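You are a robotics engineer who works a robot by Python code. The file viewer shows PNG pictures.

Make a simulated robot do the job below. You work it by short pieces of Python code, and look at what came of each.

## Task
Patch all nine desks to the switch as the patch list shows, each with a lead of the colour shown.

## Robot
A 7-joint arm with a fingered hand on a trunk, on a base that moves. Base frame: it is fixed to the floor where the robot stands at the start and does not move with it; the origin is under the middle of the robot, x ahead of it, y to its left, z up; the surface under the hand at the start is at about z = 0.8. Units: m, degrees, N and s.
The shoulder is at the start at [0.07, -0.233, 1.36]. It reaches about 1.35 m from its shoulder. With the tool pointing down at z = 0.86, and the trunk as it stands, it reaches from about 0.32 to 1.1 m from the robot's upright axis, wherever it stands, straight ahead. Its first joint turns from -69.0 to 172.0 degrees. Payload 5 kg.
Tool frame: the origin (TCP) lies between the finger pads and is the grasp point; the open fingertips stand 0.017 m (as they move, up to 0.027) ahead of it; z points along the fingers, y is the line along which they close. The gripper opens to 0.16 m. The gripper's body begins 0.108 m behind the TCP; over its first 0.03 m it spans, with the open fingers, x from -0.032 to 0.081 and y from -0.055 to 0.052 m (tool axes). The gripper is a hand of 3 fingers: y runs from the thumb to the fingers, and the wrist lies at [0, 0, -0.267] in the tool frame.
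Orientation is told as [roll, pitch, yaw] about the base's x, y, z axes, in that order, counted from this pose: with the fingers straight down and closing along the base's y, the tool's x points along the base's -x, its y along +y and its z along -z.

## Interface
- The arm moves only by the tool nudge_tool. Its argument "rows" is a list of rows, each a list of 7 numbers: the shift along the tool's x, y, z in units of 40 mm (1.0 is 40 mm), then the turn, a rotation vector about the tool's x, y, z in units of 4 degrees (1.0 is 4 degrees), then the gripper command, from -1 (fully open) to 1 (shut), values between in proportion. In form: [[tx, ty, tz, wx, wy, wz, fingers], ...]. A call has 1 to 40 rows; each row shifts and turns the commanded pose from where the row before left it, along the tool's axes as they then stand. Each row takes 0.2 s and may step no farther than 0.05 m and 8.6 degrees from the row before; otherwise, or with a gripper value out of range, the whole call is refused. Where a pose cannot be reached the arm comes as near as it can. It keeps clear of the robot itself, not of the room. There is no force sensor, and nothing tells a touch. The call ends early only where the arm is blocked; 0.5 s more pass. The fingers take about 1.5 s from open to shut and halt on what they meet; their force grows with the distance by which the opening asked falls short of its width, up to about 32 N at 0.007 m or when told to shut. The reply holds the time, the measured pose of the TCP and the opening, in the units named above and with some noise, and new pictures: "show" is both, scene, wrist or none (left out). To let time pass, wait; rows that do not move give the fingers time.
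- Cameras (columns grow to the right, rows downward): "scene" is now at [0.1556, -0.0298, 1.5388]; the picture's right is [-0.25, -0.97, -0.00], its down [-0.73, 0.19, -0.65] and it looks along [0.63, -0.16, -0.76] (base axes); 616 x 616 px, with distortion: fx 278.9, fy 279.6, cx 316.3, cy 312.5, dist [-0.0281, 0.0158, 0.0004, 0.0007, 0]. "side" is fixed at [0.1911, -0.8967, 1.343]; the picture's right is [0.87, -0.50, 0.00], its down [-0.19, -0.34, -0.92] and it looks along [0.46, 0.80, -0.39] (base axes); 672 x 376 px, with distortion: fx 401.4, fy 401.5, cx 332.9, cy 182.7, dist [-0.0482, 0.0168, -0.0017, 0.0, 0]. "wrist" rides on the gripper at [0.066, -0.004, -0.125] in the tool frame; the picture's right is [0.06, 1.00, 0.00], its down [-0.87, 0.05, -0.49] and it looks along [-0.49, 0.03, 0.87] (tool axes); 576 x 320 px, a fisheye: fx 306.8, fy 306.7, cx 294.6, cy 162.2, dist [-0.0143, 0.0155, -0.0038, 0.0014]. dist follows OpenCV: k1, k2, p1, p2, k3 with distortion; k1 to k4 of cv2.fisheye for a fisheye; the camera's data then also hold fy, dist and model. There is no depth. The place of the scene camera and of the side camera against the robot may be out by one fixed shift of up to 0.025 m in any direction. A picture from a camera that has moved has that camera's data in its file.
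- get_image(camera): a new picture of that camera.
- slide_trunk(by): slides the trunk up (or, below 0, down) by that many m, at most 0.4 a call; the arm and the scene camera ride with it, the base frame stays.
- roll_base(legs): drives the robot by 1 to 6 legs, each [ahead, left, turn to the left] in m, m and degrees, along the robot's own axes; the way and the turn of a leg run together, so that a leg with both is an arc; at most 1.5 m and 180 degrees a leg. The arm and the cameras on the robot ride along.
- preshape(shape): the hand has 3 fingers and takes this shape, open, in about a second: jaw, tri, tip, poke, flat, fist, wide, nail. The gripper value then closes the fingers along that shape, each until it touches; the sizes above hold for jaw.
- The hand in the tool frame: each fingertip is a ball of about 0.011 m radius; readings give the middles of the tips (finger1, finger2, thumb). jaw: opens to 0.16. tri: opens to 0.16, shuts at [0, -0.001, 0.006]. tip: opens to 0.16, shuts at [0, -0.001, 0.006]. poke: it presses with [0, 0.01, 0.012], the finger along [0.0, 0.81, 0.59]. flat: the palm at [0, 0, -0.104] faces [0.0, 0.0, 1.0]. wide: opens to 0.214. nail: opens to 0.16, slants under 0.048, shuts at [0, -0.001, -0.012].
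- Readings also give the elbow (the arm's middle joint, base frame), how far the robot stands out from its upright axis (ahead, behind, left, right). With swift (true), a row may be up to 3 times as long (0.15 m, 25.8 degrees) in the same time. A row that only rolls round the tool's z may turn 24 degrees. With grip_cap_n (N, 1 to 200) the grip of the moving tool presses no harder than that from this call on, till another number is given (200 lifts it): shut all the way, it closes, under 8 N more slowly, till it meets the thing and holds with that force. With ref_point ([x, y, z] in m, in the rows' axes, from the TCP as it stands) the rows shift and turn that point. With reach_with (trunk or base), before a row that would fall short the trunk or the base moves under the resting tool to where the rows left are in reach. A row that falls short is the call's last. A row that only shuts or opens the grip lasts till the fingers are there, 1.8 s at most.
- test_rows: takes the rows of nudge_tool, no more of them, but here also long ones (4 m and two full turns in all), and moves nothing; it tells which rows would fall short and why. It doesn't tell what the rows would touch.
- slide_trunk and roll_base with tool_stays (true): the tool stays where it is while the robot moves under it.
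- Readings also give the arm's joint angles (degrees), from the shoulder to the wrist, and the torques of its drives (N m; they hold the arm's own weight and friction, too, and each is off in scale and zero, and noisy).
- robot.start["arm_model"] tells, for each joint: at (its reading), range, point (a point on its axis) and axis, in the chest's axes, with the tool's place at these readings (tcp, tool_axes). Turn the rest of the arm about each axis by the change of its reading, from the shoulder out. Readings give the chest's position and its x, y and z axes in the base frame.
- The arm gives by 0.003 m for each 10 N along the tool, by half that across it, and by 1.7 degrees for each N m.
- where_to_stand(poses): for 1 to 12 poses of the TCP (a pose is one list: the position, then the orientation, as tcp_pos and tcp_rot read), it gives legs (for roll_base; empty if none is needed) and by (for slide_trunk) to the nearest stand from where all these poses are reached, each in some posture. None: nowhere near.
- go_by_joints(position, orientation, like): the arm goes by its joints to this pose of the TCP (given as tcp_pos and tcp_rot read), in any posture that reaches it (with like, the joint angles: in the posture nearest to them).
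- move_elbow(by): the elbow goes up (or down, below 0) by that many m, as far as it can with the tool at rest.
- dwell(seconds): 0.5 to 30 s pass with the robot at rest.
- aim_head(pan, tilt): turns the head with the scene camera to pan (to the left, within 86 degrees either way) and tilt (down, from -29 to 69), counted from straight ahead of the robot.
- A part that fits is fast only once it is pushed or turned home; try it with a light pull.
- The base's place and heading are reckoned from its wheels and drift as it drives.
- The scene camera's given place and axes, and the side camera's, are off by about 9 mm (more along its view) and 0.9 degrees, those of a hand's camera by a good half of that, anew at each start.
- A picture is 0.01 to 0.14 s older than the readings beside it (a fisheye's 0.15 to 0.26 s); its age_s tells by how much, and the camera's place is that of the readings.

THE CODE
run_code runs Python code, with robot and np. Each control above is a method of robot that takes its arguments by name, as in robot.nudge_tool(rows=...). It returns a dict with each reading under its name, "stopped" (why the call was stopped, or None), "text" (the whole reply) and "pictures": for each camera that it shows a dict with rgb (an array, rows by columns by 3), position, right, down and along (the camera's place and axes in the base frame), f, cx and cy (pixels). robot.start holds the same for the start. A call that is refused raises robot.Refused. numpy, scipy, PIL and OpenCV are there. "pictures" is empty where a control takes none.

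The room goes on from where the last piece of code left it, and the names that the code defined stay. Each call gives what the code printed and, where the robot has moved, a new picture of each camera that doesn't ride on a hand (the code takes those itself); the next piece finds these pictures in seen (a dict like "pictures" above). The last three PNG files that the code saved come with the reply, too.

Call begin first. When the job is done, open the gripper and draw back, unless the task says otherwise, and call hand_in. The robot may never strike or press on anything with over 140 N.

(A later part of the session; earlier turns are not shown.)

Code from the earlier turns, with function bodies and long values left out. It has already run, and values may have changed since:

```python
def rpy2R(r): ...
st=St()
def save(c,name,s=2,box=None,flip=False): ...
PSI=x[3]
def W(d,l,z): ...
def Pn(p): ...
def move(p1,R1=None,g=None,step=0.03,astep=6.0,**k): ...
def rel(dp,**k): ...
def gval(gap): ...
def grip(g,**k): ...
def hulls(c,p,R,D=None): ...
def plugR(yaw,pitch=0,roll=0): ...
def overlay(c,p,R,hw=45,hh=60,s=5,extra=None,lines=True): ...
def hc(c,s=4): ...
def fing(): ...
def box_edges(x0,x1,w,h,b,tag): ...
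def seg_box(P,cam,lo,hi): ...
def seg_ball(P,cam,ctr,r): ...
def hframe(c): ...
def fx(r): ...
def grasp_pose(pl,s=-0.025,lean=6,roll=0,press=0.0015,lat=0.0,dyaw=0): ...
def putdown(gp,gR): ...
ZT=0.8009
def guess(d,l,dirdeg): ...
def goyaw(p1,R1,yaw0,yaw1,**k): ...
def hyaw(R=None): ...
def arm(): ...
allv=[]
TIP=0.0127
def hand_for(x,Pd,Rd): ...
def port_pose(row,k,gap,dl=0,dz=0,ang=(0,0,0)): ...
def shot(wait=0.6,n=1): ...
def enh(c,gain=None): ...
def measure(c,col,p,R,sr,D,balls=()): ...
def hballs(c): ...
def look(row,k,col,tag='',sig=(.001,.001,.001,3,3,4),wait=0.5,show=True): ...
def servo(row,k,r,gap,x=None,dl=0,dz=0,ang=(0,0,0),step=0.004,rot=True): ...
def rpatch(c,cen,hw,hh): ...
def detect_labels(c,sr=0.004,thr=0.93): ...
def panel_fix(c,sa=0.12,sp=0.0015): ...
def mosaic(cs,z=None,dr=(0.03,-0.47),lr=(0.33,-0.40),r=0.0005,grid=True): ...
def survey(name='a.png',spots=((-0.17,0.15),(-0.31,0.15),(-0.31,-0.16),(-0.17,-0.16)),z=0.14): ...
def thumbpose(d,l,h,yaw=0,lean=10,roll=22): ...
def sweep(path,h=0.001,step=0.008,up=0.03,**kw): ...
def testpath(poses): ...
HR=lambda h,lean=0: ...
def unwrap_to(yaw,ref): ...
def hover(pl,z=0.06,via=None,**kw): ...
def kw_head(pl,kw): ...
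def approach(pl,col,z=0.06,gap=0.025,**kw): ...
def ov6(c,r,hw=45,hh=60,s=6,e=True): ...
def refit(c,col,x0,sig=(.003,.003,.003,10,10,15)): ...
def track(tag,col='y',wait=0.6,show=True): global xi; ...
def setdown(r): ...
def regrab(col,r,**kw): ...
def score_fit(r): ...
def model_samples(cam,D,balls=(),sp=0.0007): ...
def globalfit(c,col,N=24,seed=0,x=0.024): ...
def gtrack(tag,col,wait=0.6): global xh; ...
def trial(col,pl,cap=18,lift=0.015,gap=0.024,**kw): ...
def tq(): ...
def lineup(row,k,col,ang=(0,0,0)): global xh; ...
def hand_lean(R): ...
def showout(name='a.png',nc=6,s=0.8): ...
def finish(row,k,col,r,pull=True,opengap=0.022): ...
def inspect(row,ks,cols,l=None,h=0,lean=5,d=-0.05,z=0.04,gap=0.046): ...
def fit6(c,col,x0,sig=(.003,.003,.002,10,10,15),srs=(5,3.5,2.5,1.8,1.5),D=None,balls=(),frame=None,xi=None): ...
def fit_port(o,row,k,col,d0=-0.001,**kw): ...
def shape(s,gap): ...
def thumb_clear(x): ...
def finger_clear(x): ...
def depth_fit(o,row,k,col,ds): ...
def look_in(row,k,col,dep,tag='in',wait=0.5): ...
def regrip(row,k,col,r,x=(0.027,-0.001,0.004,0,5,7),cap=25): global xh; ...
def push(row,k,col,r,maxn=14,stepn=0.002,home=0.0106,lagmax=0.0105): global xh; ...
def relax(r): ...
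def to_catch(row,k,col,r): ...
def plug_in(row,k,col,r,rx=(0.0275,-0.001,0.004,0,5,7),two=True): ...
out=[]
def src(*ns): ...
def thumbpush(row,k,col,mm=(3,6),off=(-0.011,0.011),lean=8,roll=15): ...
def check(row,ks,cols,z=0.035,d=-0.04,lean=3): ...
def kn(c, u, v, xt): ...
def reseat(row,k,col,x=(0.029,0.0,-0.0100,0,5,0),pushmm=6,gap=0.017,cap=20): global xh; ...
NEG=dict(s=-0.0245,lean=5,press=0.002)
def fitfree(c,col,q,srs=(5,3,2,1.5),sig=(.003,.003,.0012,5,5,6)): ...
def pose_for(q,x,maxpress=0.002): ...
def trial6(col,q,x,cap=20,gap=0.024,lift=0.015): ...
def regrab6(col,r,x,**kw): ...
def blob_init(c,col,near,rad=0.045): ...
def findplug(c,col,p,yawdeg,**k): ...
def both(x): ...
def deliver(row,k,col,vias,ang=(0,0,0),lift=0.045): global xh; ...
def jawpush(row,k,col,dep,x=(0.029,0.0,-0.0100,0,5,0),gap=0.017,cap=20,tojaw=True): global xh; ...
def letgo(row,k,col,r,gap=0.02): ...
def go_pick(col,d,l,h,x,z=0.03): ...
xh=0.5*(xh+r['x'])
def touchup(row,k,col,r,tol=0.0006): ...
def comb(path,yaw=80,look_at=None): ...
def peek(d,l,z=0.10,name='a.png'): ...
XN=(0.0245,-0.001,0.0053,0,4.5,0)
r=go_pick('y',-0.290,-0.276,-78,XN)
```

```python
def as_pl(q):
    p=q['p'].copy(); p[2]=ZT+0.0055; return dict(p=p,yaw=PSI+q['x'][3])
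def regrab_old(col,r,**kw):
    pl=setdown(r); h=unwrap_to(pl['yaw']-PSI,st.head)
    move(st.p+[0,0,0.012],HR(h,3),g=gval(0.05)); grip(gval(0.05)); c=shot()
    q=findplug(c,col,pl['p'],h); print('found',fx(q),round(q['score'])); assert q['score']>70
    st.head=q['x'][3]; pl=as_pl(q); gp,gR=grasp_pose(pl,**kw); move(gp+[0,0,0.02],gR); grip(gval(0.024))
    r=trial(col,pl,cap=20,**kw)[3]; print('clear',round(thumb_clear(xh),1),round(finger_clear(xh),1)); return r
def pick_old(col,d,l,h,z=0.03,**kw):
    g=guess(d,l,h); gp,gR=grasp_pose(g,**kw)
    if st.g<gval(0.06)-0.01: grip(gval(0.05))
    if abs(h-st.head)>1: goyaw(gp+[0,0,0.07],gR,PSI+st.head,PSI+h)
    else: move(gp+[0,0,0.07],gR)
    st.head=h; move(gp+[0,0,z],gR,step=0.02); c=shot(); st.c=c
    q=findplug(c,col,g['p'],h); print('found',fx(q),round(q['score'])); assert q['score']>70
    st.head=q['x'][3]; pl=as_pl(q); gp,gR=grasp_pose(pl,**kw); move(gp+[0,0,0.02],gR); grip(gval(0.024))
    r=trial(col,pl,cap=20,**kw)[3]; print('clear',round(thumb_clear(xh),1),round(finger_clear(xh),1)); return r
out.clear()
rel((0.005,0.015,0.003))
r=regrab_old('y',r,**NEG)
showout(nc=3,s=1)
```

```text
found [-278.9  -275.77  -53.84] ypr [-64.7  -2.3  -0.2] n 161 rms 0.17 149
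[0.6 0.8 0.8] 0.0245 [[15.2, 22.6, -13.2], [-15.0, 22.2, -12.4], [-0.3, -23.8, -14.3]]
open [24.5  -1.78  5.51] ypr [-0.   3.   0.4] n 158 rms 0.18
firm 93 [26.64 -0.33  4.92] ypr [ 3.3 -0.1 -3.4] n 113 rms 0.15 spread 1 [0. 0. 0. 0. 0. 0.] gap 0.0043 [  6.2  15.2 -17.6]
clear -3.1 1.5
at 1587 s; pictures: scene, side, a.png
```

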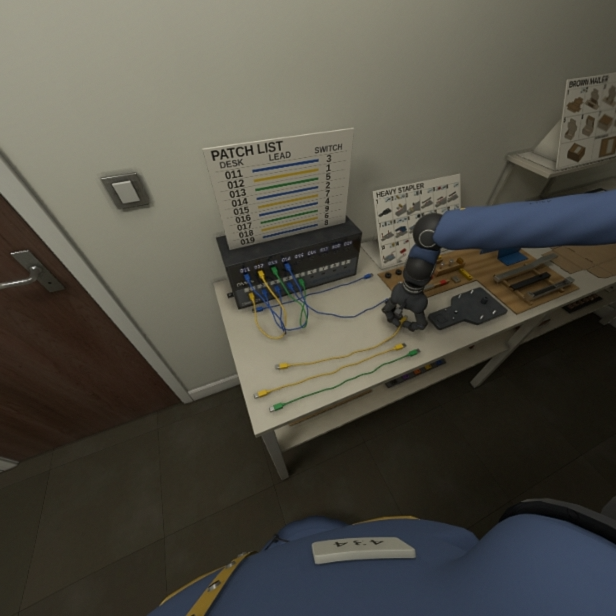

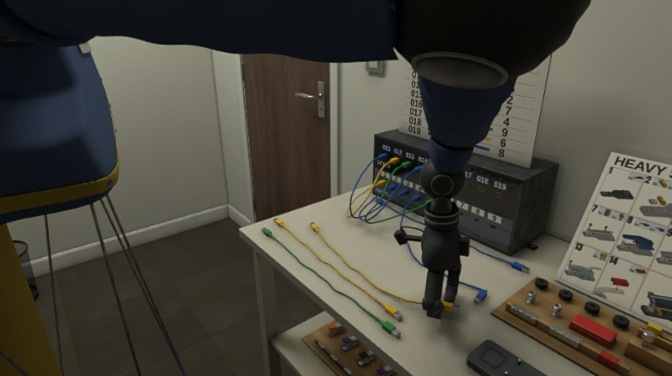

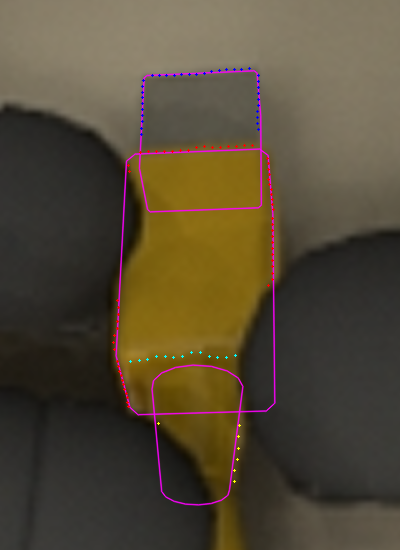

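```python
out.clear()
RXN=(0.0275,-0.001,0.0035,0,5.5,-7)
r=deliver(0,6,'y',vias=[(-0.21,-0.22,0.02,-45),(-0.14,-0.12,0.03,-15)],ang=(0,0,1.5))
r=touchup(0,6,'y',r)
r,ok=plug_in(0,6,'y',r,rx=RXN); print(ok)
showout(nc=7,s=0.65)
```

```text
carried 85 [26.66 -0.47  4.99] ypr [ 3.5 -0.  -4.6] n 110 rms 0.20 spread 1 [0. 0. 0. 0. 0. 0.] gap 0.0039 [  6.2  15.2 -17.6]
   clear thumb -4.0 fingers 2.2
far tip [-21.82   0.81   4.36] (ref [-22.     0.73   4.2 ] ) ang [ 0.1 -1.1  2.3] | hand [26.84 -0.36  4.96] ypr [ 3.5 -0.8 -3.7] n 99 rms 0.25 | lag [-0.5  0.6  0.4] nd 22 gap 0.0039
9 tip [-9.57 -0.41  0.01] (ref [-9.5  -0.44 -0.01] ) ang [-0.2  0.1  1.9] | hand [26.71 -0.4   5.02] ypr [ 3.6 -0.4 -4. ] n 107 rms 0.28 | lag [-1.   0.4  0.4] nd 19 gap 0.0039
4 tip [-3.63 -0.28  1.05] (ref [-3.59 -0.35  1.03] ) ang [0.3 0.5 1.6] | hand [26.7  -0.36  5.04] ypr [ 3.7 -0.3 -4. ] n 108 rms 0.27 | lag [-0.6 -0.   1.7] nd 19 gap 0.0039
1 tip [-1.34  0.29 -0.01] (ref [-1.22  0.3  -0.15] ) ang [0.3 0.5 1.8] | hand [26.6  -0.4   5.22] ypr [ 3.6 -0.1 -3.9] n 109 rms 0.23 | lag [-0.8  0.2  1.4] nd 19 gap 0.0038
    dtq [-1.6   1.   -1.    0.    0.26 -0.23  0.  ]
enter tip [ 1.49 -0.37  0.66] (ref [ 0.91 -0.22 -0.18] ) ang [-0.6 -2.6  1.7] | hand [27.32 -0.3   5.24] ypr [ 3.1 -3.3 -4. ] n 111 rms 0.19 | lag [-0.7 -0.1  1.3] nd 17 gap 0.003
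      lean -0.6 extra lag -0.1 dtq [-0.14  0.08 -0.27  0.03]
enter tip [ 2.55 -0.03  0.62] (ref [2.57 0.13 0.18] ) ang [-0.4 -0.5  1.4] | hand [26.7  -0.36  5.45] ypr [ 3.  -0.5 -4.1] n 106 rms 0.27 | lag [-1.   0.2  1.3] nd 17 gap 0.003
      lean 0.1 extra lag 0.2 dtq [-0.39  0.57 -0.23  0.03]
in depth 4.2 (by hand 3.8) ang [-0.3 -1.   0.9] | hand [27.1 -0.2  4.8  3.  -0.5 -4.5] n 76 edge 1.0 | lag [-1.7 -0.1  1.4] gap 0.003
      lean 0.6 extra lag 1.0 dtq [-1.    1.3  -0.85  0.01]
in depth 6.3 (by hand 6.2) ang [-0.1 -1.3  0.6] | hand [27.  -0.2  4.7  3.1 -0.2 -4.9] n 74 edge 1.0 | lag [-1.5 -0.2  1.4] gap 0.003
      lean 1.1 extra lag 0.7 dtq [-0.74  0.9  -0.62  0.  ]
open depth 6.4 (by hand 6.6) ang [ 0.1 -2.3  1.5] | hand [26.9 -0.2  4.7  3.5 -1.  -3.9] n 124 edge 0.8 | lag [-0.5 -0.3  1.4] gap 0.0215
placed depth 6.3 (by hand 6.1) ang [ 0.7 -0.3  0.8] | hand [27.7 -1.3  3.9  1.   4.9 -6.2] n 121 edge 0.9 | lag [-0.8  0.   1.1] gap 0.021
gripped depth 6.2 (by hand 6.1) ang [-1.3  0.8 -0.2] | hand [27.6 -0.7  3.8 -1.   5.9 -7.2] n 59 edge 0.8 | lag [-0.8 -0.3  1.1] gap 0.0041
in depth 6.1 (by hand 6.4) ang [-0.7  0.1  1.1] | hand [27.3 -0.7  4.1 -0.4  5.2 -5.9] n 63 edge 0.9 | lag [-2.6  0.2  0.9] gap 0.0024
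      lean 5.2 extra lag 1.8 dtq [-0.43  1.85 -0.54 -0.02]
in depth 6.6 (by hand 6.9) ang [-0.6  0.2  0. ] | hand [27.1 -0.8  4.1 -0.3  5.3 -6.9] n 68 edge 0.9 | lag [-3.9  0.   1. ] gap 0.0022
      lean 5.2 extra lag 3.1 dtq [-1.54  3.1  -1.16  0.01]
in depth 8.0 (by hand 8.2) ang [-0.2  0.3  0.6] | hand [27.1 -0.7  4.1  0.   5.5 -6.3] n 65 edge 0.8 | lag [-4.5  0.   1. ] gap 0.0022
      lean 5.2 extra lag 3.7 dtq [-2.62  3.94 -1.65  0.01]
in depth 10.1 (by hand 10.4) ang [-0.2  0.5 -0.9] | hand [26.9 -0.7  4.   0.   5.7 -7.8] n 63 edge 0.8 | lag [-4.2 -0.1  1. ] gap 0.0022
      lean 5.2 extra lag 3.4 dtq [-2.79  3.54 -1.69 -0.02]
in depth 12.9 (by hand 12.8) ang [ 0.   0.  -0.7] | hand [27.1 -0.6  3.9  0.3  5.2 -7.6] n 65 edge 0.7 | lag [-3.6 -0.3  1.1] gap 0.0022
      lean 5.2 extra lag 2.8 dtq [-2.84  3.11 -1.58  0.03]
in depth 12.9 (by hand 13.1) ang [ 0.4  0.2 -0.4] | hand [26.9 -0.6  4.1  0.6  5.5 -7.3] n 65 edge 0.7 | lag [-5.4 -0.4  1. ] gap 0.0022
      lean 5.2 extra lag 4.6 dtq [-3.77  4.61 -2.2   0.04]
in depth 13.0 (by hand 13.2) ang [ 0.5 -1.1  1.1] | hand [26.8 -0.4  4.1  0.9  4.2 -5.8] n 62 edge 0.7 | lag [-7.2 -0.5  0.9] gap 0.0022
      lean 5.2 extra lag 6.4 dtq [-4.97  5.57 -2.74  0.07]
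in depth 12.9 (by hand 13.4) ang [ 0.3 -0.9 -0. ] | hand [26.5 -0.6  4.4  0.6  4.4 -7. ] n 63 edge 0.7 | lag [-8.9 -0.4  0.8] gap 0.0022
      lean 5.2 extra lag 8.1 dtq [-6.41  8.18 -3.65  0.03]
HOME
open depth 12.7 (by hand 13.8) ang [0.5 0.5 3.6] | hand [25.6 -0.7  3.9  0.6  5.8 -3.4] n 122 edge 0.9 | lag [-0.2 -0.3  1.2] gap 0.0234
home
at 1623 s; pictures: scene, side, a.png
```

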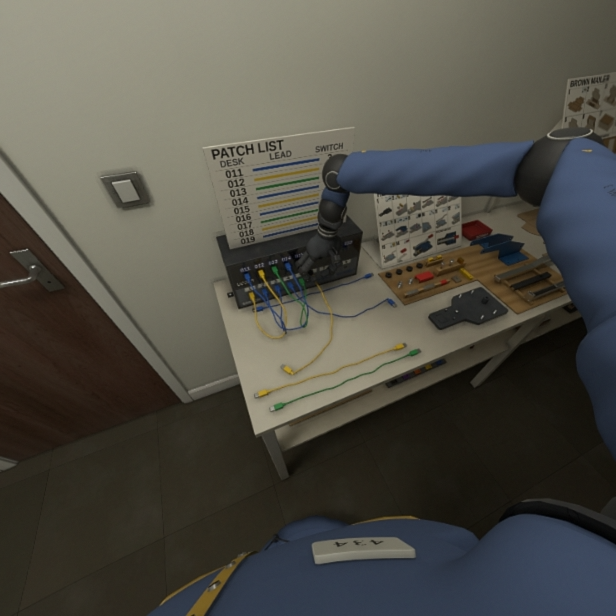

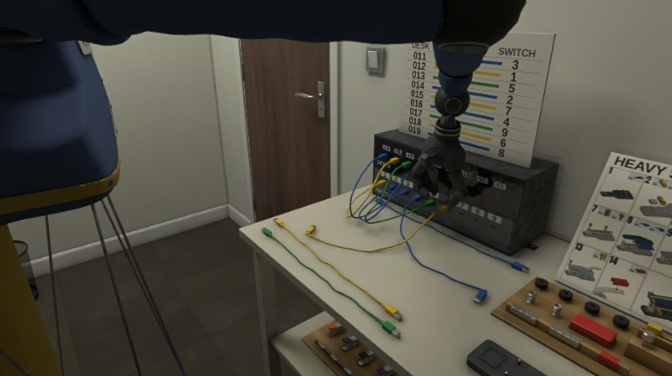

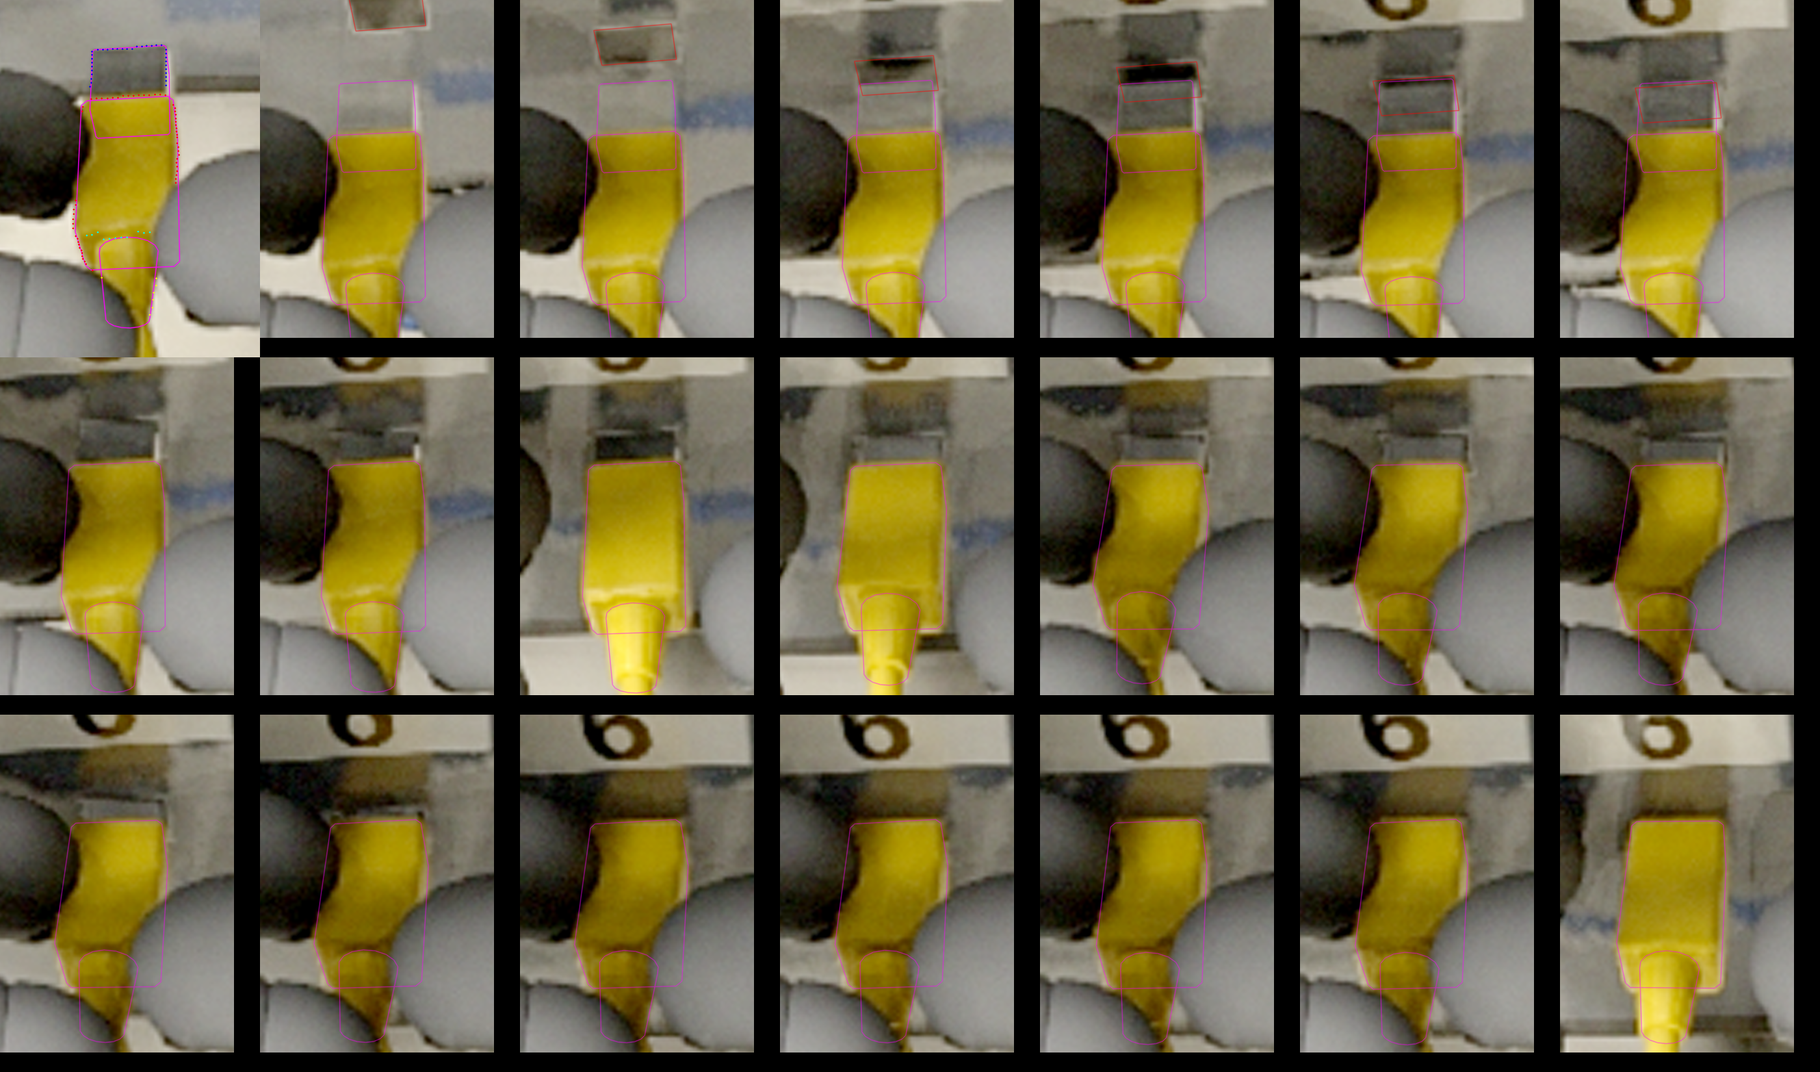

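```python
move(W(-0.11,-0.10,0.10),HR(0,0),step=0.02)
survey(spots=((-0.17,-0.16),(-0.33,-0.16),(-0.33,0.12),(-0.22,0.10)),z=0.15); st.head=0
```

```text
at 1635 s; pictures: scene, side, a.png
```

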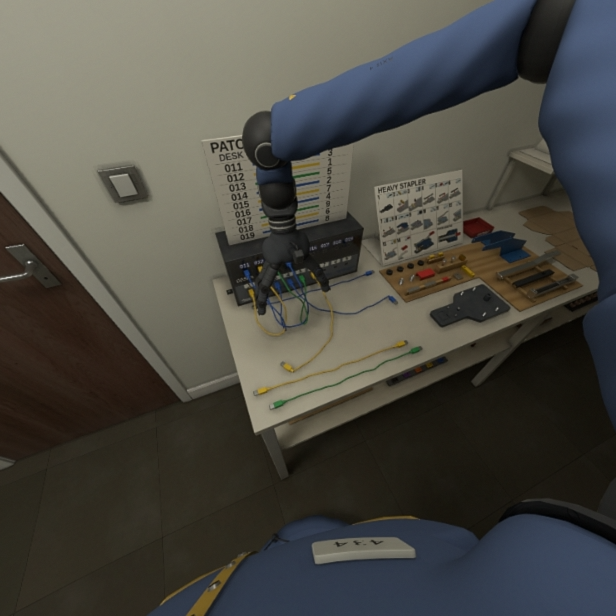

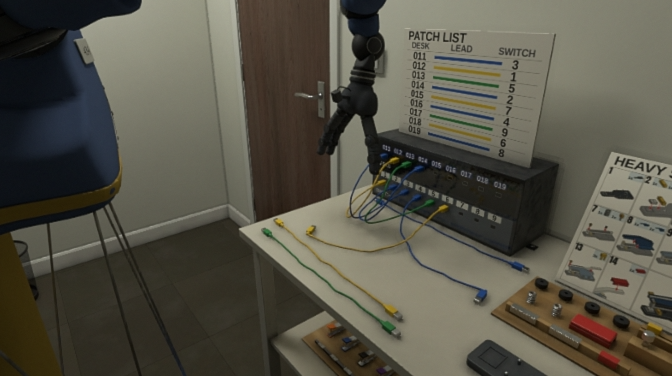

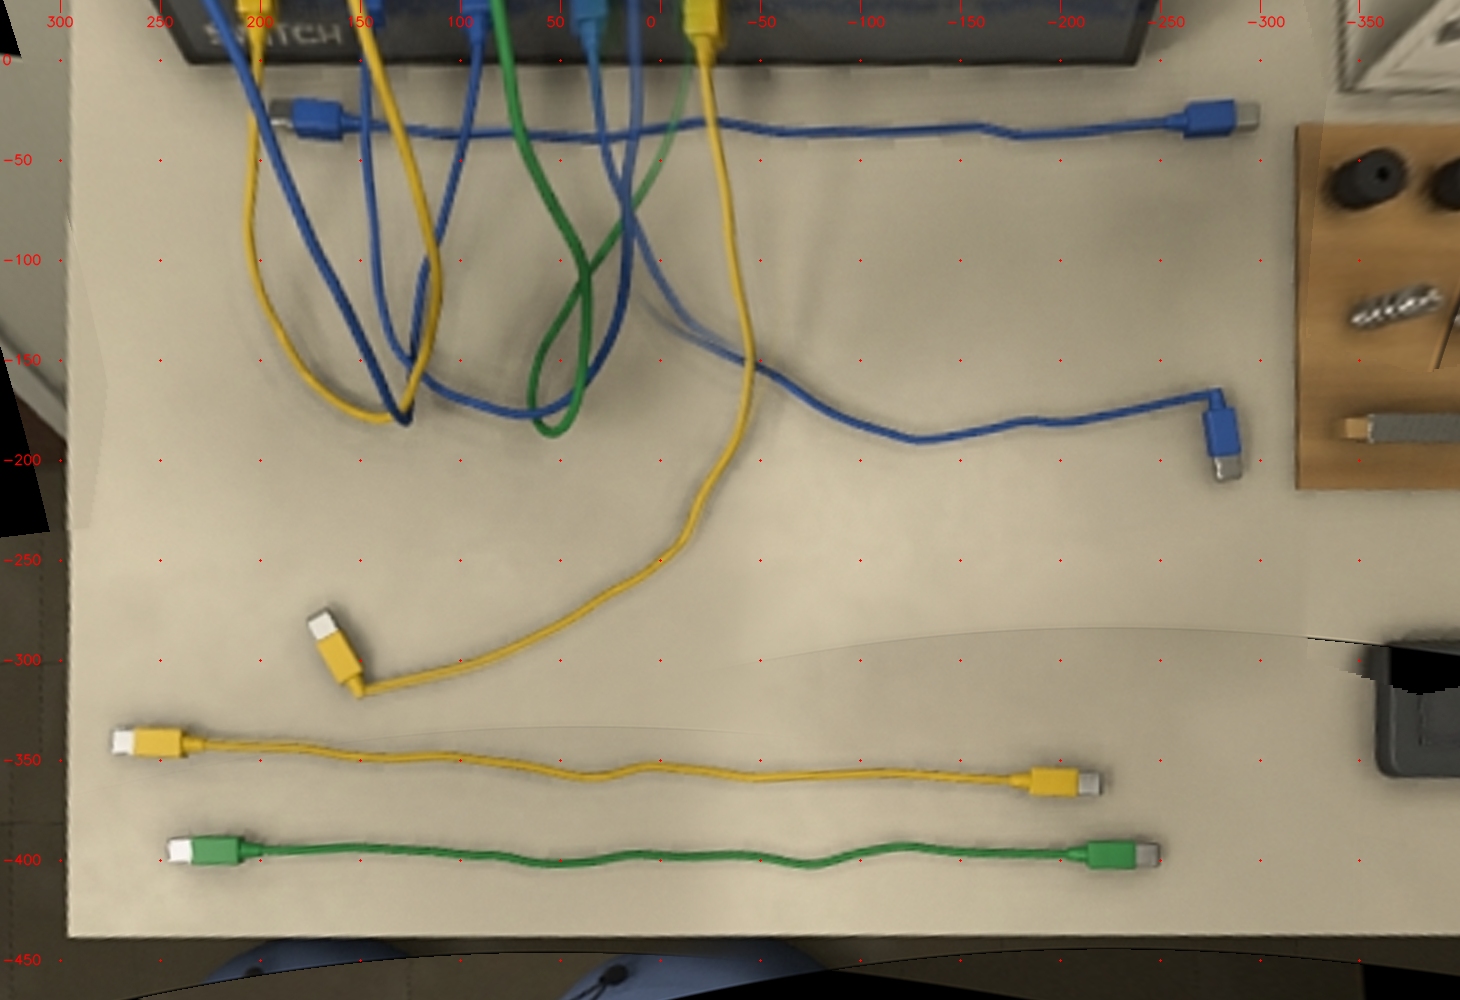

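```python
comb([(-0.327,0.115),(-0.305,0.12),(-0.287,0.125)],yaw=10)
comb([(-0.379,-0.188),(-0.365,-0.19),(-0.345,-0.192)],yaw=10)
survey(spots=((-0.33,-0.16),(-0.33,0.12),(-0.22,0.0)),z=0.15); st.head=0
```

```text
at 1665 s; pictures: scene, side, a.png
```

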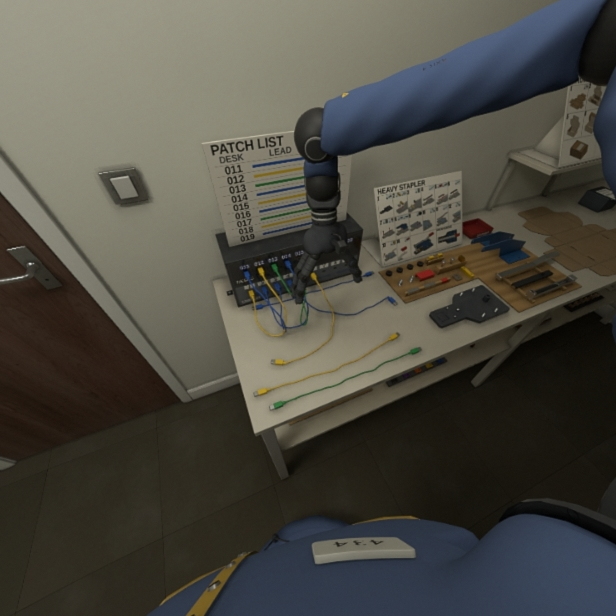

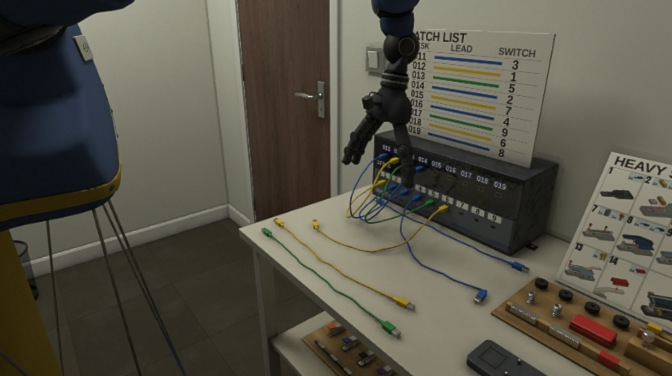

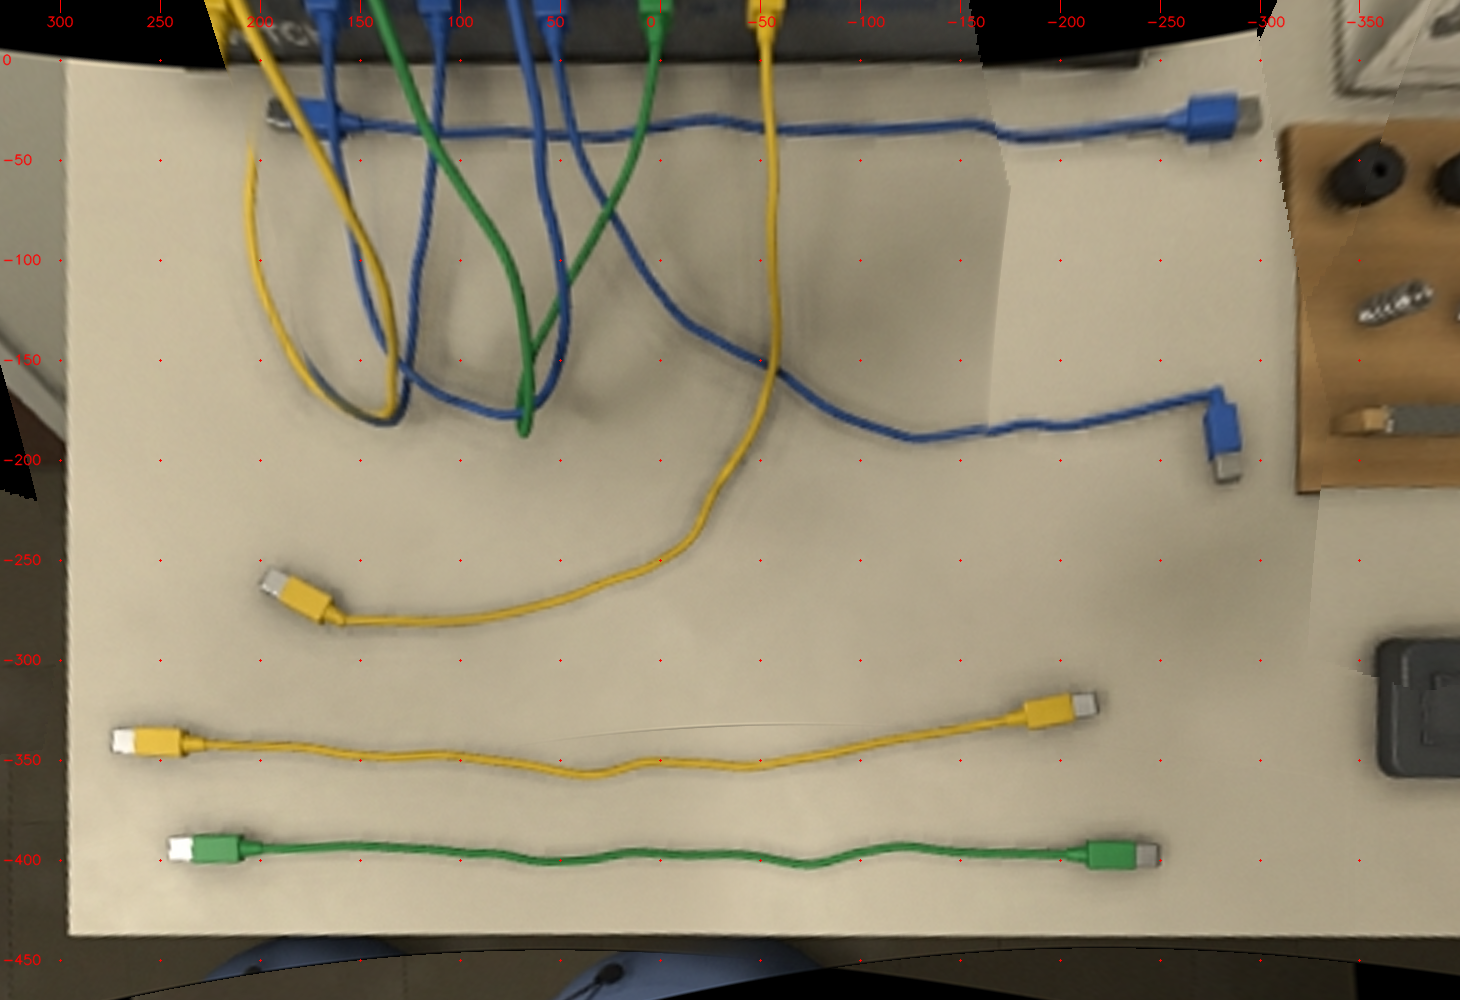

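```python
out.clear()
move(W(-0.30,-0.15,0.12),HR(0,0),step=0.03)
r=pick_old('y',-0.325,-0.194,-80,**NEG)
showout(nc=3,s=1)
```

```text
found [-323.53 -206.29  -53.81] ypr [-79.2  -3.1  -0.3] n 159 rms 0.18 136
[1.4 1.  1.4] 0.0238 [[14.4, 22.0, -13.1], [-15.4, 22.5, -11.2], [-0.2, -23.6, -13.3]]
open [24.1  -0.74  4.47] ypr [0.2 4.4 0.4] n 155 rms 0.20
firm 79 [25.19 -2.05  4.34] ypr [-0.   1.1 -7.2] n 88 rms 0.12 spread 5 [0.4 0.1 0.5 0.1 0.4 0.1] gap 0.0036 [  6.9  14.1 -16.3]
clear -5.6 4.4
at 1684 s; pictures: scene, side, a.png
```

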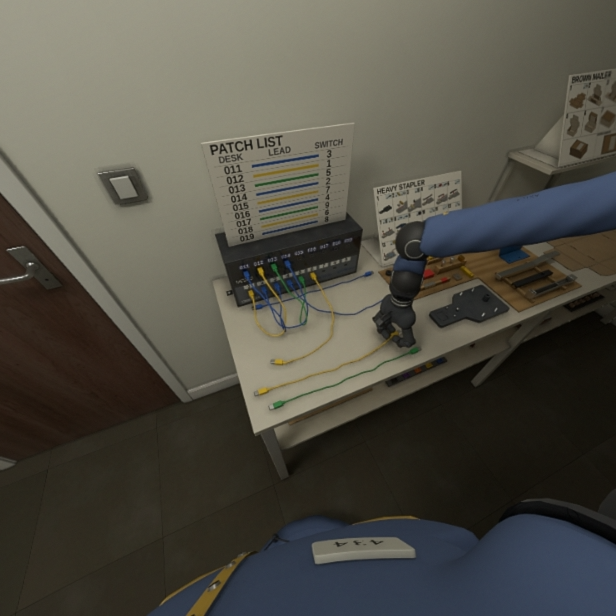

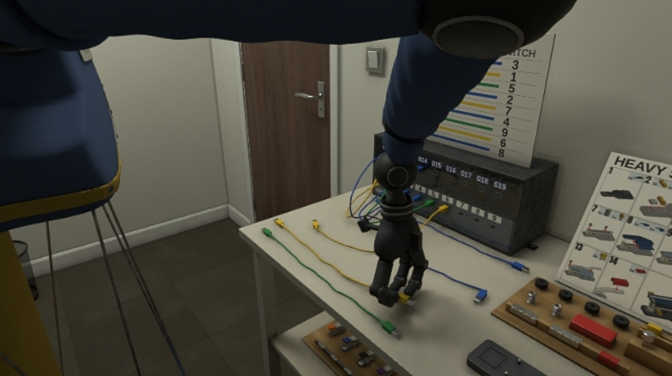

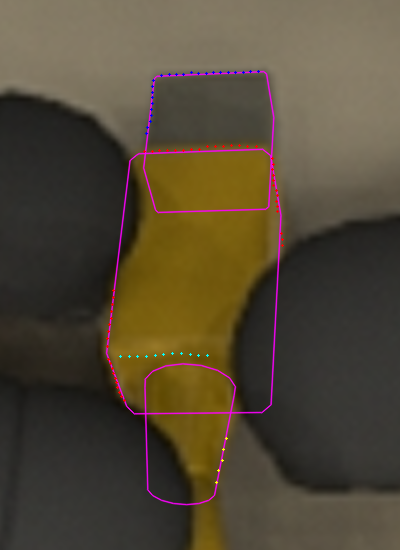

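```python
out.clear()
r=deliver(0,7,'y',vias=[(-0.31,-0.29,0.01,-75),(-0.23,-0.255,0.02,-50),(-0.14,-0.17,0.03,-20)])
r=touchup(0,7,'y',r)
r,ok=plug_in(0,7,'y',r,rx=RXN); print(ok)
showout(nc=7,s=0.65)
```

```text
carried 76 [26.07 -2.08  3.38] ypr [-0.3  1.4 -7.7] n 84 rms 0.15 spread 6 [0.4 0.  0.5 0.1 0.3 0.2] gap 0.0027 [  6.9  14.1 -16.3]
   clear thumb -5.2 fingers 5.6
far tip [-22.44   0.74   5.26] (ref [-22.47   0.72   5.27] ) ang [-0.2 -0.4 -0.7] | hand [26.09 -2.08  3.32] ypr [-0.2  1.3 -8.2] n 84 rms 0.18 | lag [-0.2  0.9  0.9] nd 20 gap 0.0027
9 tip [-9.17 -0.04 -1.12] (ref [-9.14 -0.05 -1.18] ) ang [ 0.4 -0.  -0.3] | hand [26.05 -2.08  3.4 ] ypr [-0.2  1.3 -8. ] n 88 rms 0.17 | lag [-0.4  0.6 -0.2] nd 15 gap 0.0027
4 tip [-3.93  0.53  0.86] (ref [-3.9   0.57  0.74] ) ang [-0.1 -0.3  0.2] | hand [26.04 -2.11  3.45] ypr [-0.2  1.1 -8.1] n 86 rms 0.19 | lag [-0.2  1.3  0.4] nd 14 gap 0.0027
1 tip [-1.21 -0.84  0.42] (ref [-1.12 -0.58  0.19] ) ang [-0.5 -0.5 -0.3] | hand [25.97 -2.25  3.61] ypr [-0.5  1.  -8.7] n 87 rms 0.17 | lag [-0.4  0.7  0.5] nd 13 gap 0.0027
    dtq [ 0.42 -0.11 -0.25 -0.12  0.08 -0.04  0.02]
touch tip [-0.8  -0.66  0.24] (ref [-0.83 -0.44  0.06] ) ang [-0.5 -0.9 -0.3] | hand [26.09 -2.23  3.45] ypr [-0.5  0.6 -8.7] n 89 rms 0.20 | lag [-0.1  0.2  0.7] nd 12 gap 0.0027
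enter tip [ 0.61 -0.04 -0.52] (ref [ 0.68  0.2  -0.67] ) ang [-0.5 -0.4 -0.3] | hand [26.   -2.23  3.54] ypr [-0.5  1.1 -8.7] n 83 rms 0.17 | lag [-0.6  0.6  0. ] nd 11 gap 0.0027
      lean 1.6 extra lag 0.5 dtq [-0.21  0.04 -0.04 -0.01]
enter tip [ 2.73 -0.28  0.39] (ref [ 2.65 -0.26 -0.24] ) ang [-0.3 -1.9 -1.7] | hand [26.15 -2.02  3.65] ypr [ -0.2  -0.4 -10. ] n 79 rms 0.21 | lag [-0.6  0.1  0.5] nd 10 gap 0.0027
      lean 1.5 extra lag 0.5 dtq [-0.41  0.4  -0.41 -0.02]
in depth 3.8 (by hand 3.7) ang [-0.3 -0.8 -1. ] | hand [26.2 -2.   3.3 -0.2  0.6 -9.3] n 65 edge 1.0 | lag [-1.5  0.3  0.9] gap 0.0022
      lean 1.5 extra lag 1.5 dtq [-1.2   1.11 -0.44 -0.03]
in depth 5.6 (by hand 6.0) ang [-0.5 -0.9  0.4] | hand [25.7 -2.3  4.3 -0.4  0.5 -7.9] n 65 edge 1.0 | lag [-1.3  0.9 -0.1] gap 0.0022
      lean 1.5 extra lag 1.2 dtq [-0.71  1.04 -0.43  0.05]
open depth 5.9 (by hand 6.1) ang [ 0.5 -1.1 -0.1] | hand [25.6 -2.3  3.6  0.8  0.4 -8.1] n 110 edge 1.0 | lag [0.2 0.6 0.8] gap 0.0217
placed depth 6.1 (by hand 5.9) ang [1.  0.3 0.4] | hand [27.8 -1.4  4.   0.8  5.7 -6.6] n 119 edge 0.8 | lag [0.2 0.7 0.5] gap 0.0214
gripped depth 5.6 (by hand 5.6) ang [ 3.   0.2 -1.5] | hand [27.6 -1.3  4.3  2.8  5.8 -8.4] n 68 edge 0.9 | lag [-0.   0.6  0.1] gap 0.0036
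in depth 6.4 (by hand 6.4) ang [ 2.9  0.4 -2. ] | hand [27.6 -1.1  4.   2.6  6.  -9. ] n 59 edge 0.9 | lag [-1.3  0.4  0.3] gap 0.002
      lean 5.2 extra lag 1.5 dtq [-1.48  1.47 -0.63 -0.03]
in depth 6.6 (by hand 6.7) ang [ 2.7  0.9 -1.8] | hand [27.5 -1.1  4.   2.4  6.5 -8.8] n 62 edge 0.9 | lag [-2.9  0.6  0.3] gap 0.002
      lean 5.2 extra lag 3.2 dtq [-1.71  2.72 -1.15  0.07]
in depth 7.9 (by hand 7.9) ang [ 2.6  0.6 -1.1] | hand [27.5 -1.   4.   2.4  6.1 -8.1] n 63 edge 0.9 | lag [-3.7  0.6  0.4] gap 0.002
      lean 5.2 extra lag 3.9 dtq [-2.92  3.96 -1.73  0.  ]
in depth 10.3 (by hand 10.6) ang [ 2.7  0.1 -1.1] | hand [27.3 -1.1  4.3  2.6  5.5 -8.1] n 59 edge 0.9 | lag [-3.   0.8  0.1] gap 0.002
      lean 5.1 extra lag 3.3 dtq [-2.97  3.77 -1.88  0.03]
in depth 12.4 (by hand 11.9) ang [ 1.6  0.7 -1.6] | hand [27.8 -1.4  3.7  1.3  6.  -8.6] n 61 edge 0.8 | lag [-3.5  0.7  0.7] gap 0.002
      lean 5.1 extra lag 3.8 dtq [-2.84  3.23 -1.58  0.03]
in depth 12.7 (by hand 12.9) ang [ 1.7  0.1 -2. ] | hand [27.4 -1.4  4.1  1.6  5.5 -9.1] n 61 edge 0.8 | lag [-4.8  0.7  0.3] gap 0.002
      lean 5.2 extra lag 5.0 dtq [-4.15  4.25 -2.32  0.05]
in depth 12.9 (by hand 13.2) ang [ 1.5 -0.2 -2. ] | hand [27.2 -1.5  4.4  1.4  5.2 -9.1] n 56 edge 0.8 | lag [-6.4  1.   0.1] gap 0.002
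      lean 5.2 extra lag 6.6 dtq [-5.38  5.47 -2.89  0.03]
HOME
open depth 12.7 (by hand 12.9) ang [ 0.5 -0.8 -2.3] | hand [27.1 -0.8  4.1  0.3  4.4 -9.5] n 121 edge 0.7 | lag [0.  0.1 0.4] gap 0.0219
home
at 1722 s; pictures: scene, side, a.png
```

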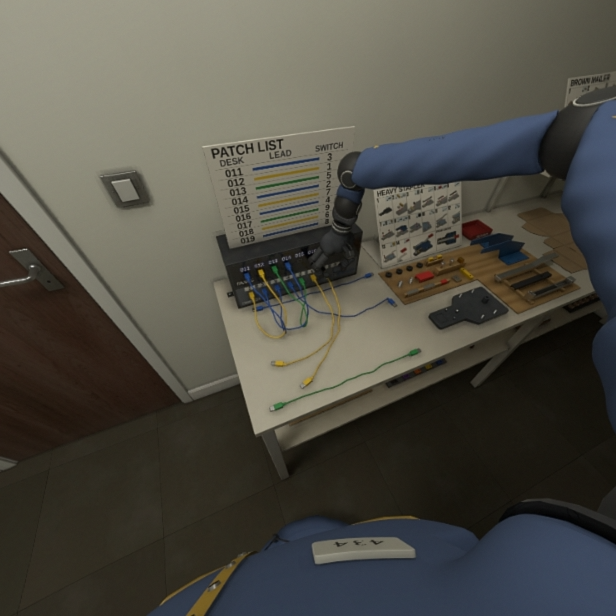

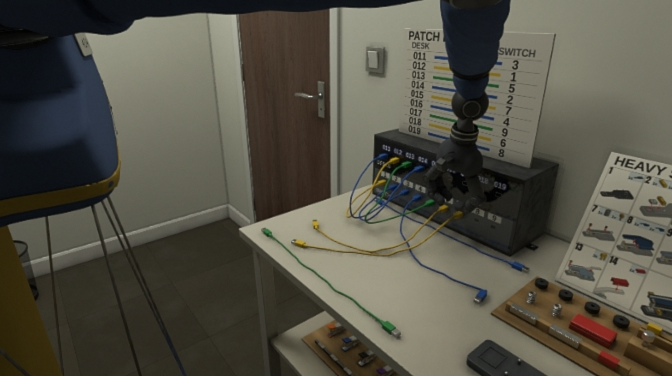

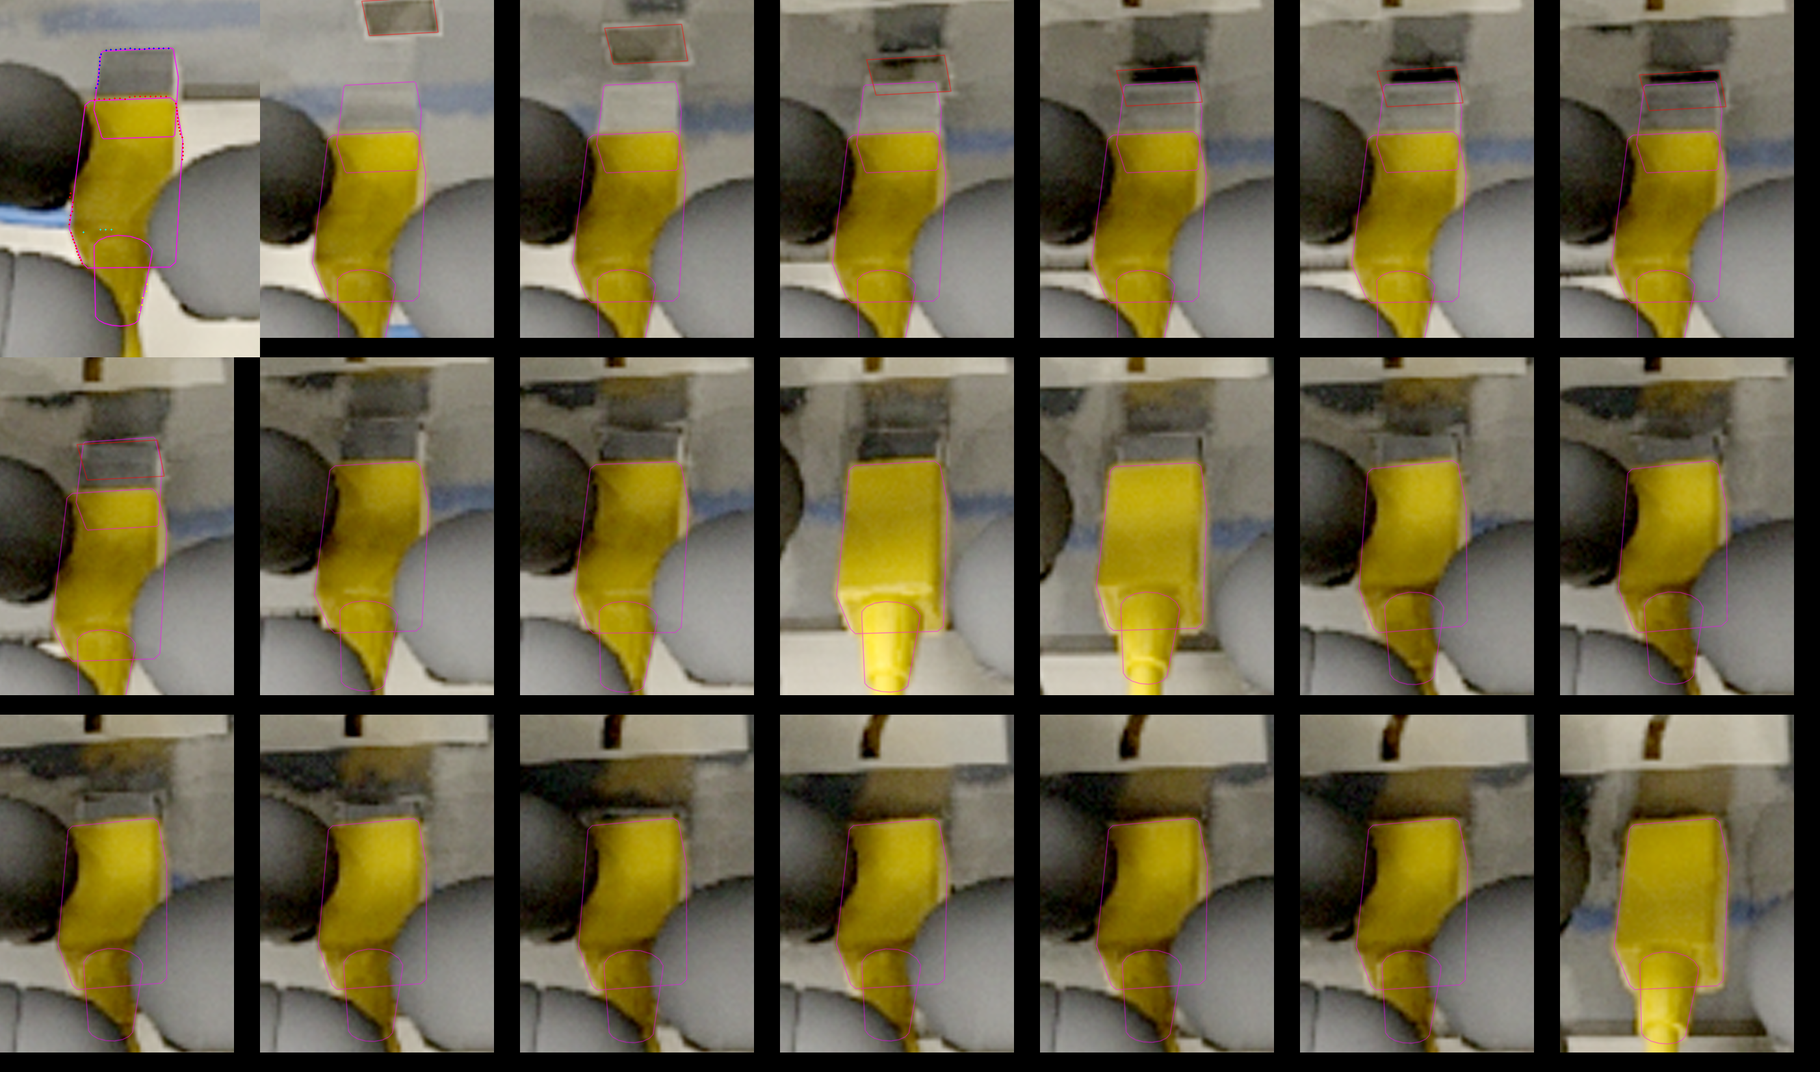

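```python
out.clear()
move(W(-0.05,-0.10,0.045),HR(0,3)); grip(gval(0.05))
check(0,[7,6],'yy')
c=allv[-1]; o=panel_fix(c); q=depth_fit(o,0,5,'g',[0.0122,0.0112]); print('L5',(q['x'][0]+TIP)*1000)
showout('b.png',nc=5,s=0.9)
move(W(-0.11,-0.10,0.10),HR(0,0),step=0.02)
survey(spots=((-0.17,-0.16),(-0.33,-0.16),(-0.35,0.10),(-0.22,0.0)),z=0.15); st.head=0
```

```text
port 0 7 depth 12.5 (by hand -0.4) ang [ 0.7 -1.  -3.3] | hand [ 38.1   0.2 -38.2   0.6   1.8  -3.3] n 120 edge 0.7 | lag [-0.3 -0.3  1.3] gap 0.0494
port 0 6 depth 12.4 (by hand 0.8) ang [-0.2 -0.8  0. ] | hand [ 36.8  -0.8 -38.7  -0.4   2.1  -0. ] n 124 edge 0.7 | lag [0.4 0.7 1.4] gap 0.0494
L5 11.827920936055241
  off command by [ 1.2  4.  -2.8] [-0.   0.3 -0.1]
at 1739 s; pictures: scene, side, b.png, a.png
```

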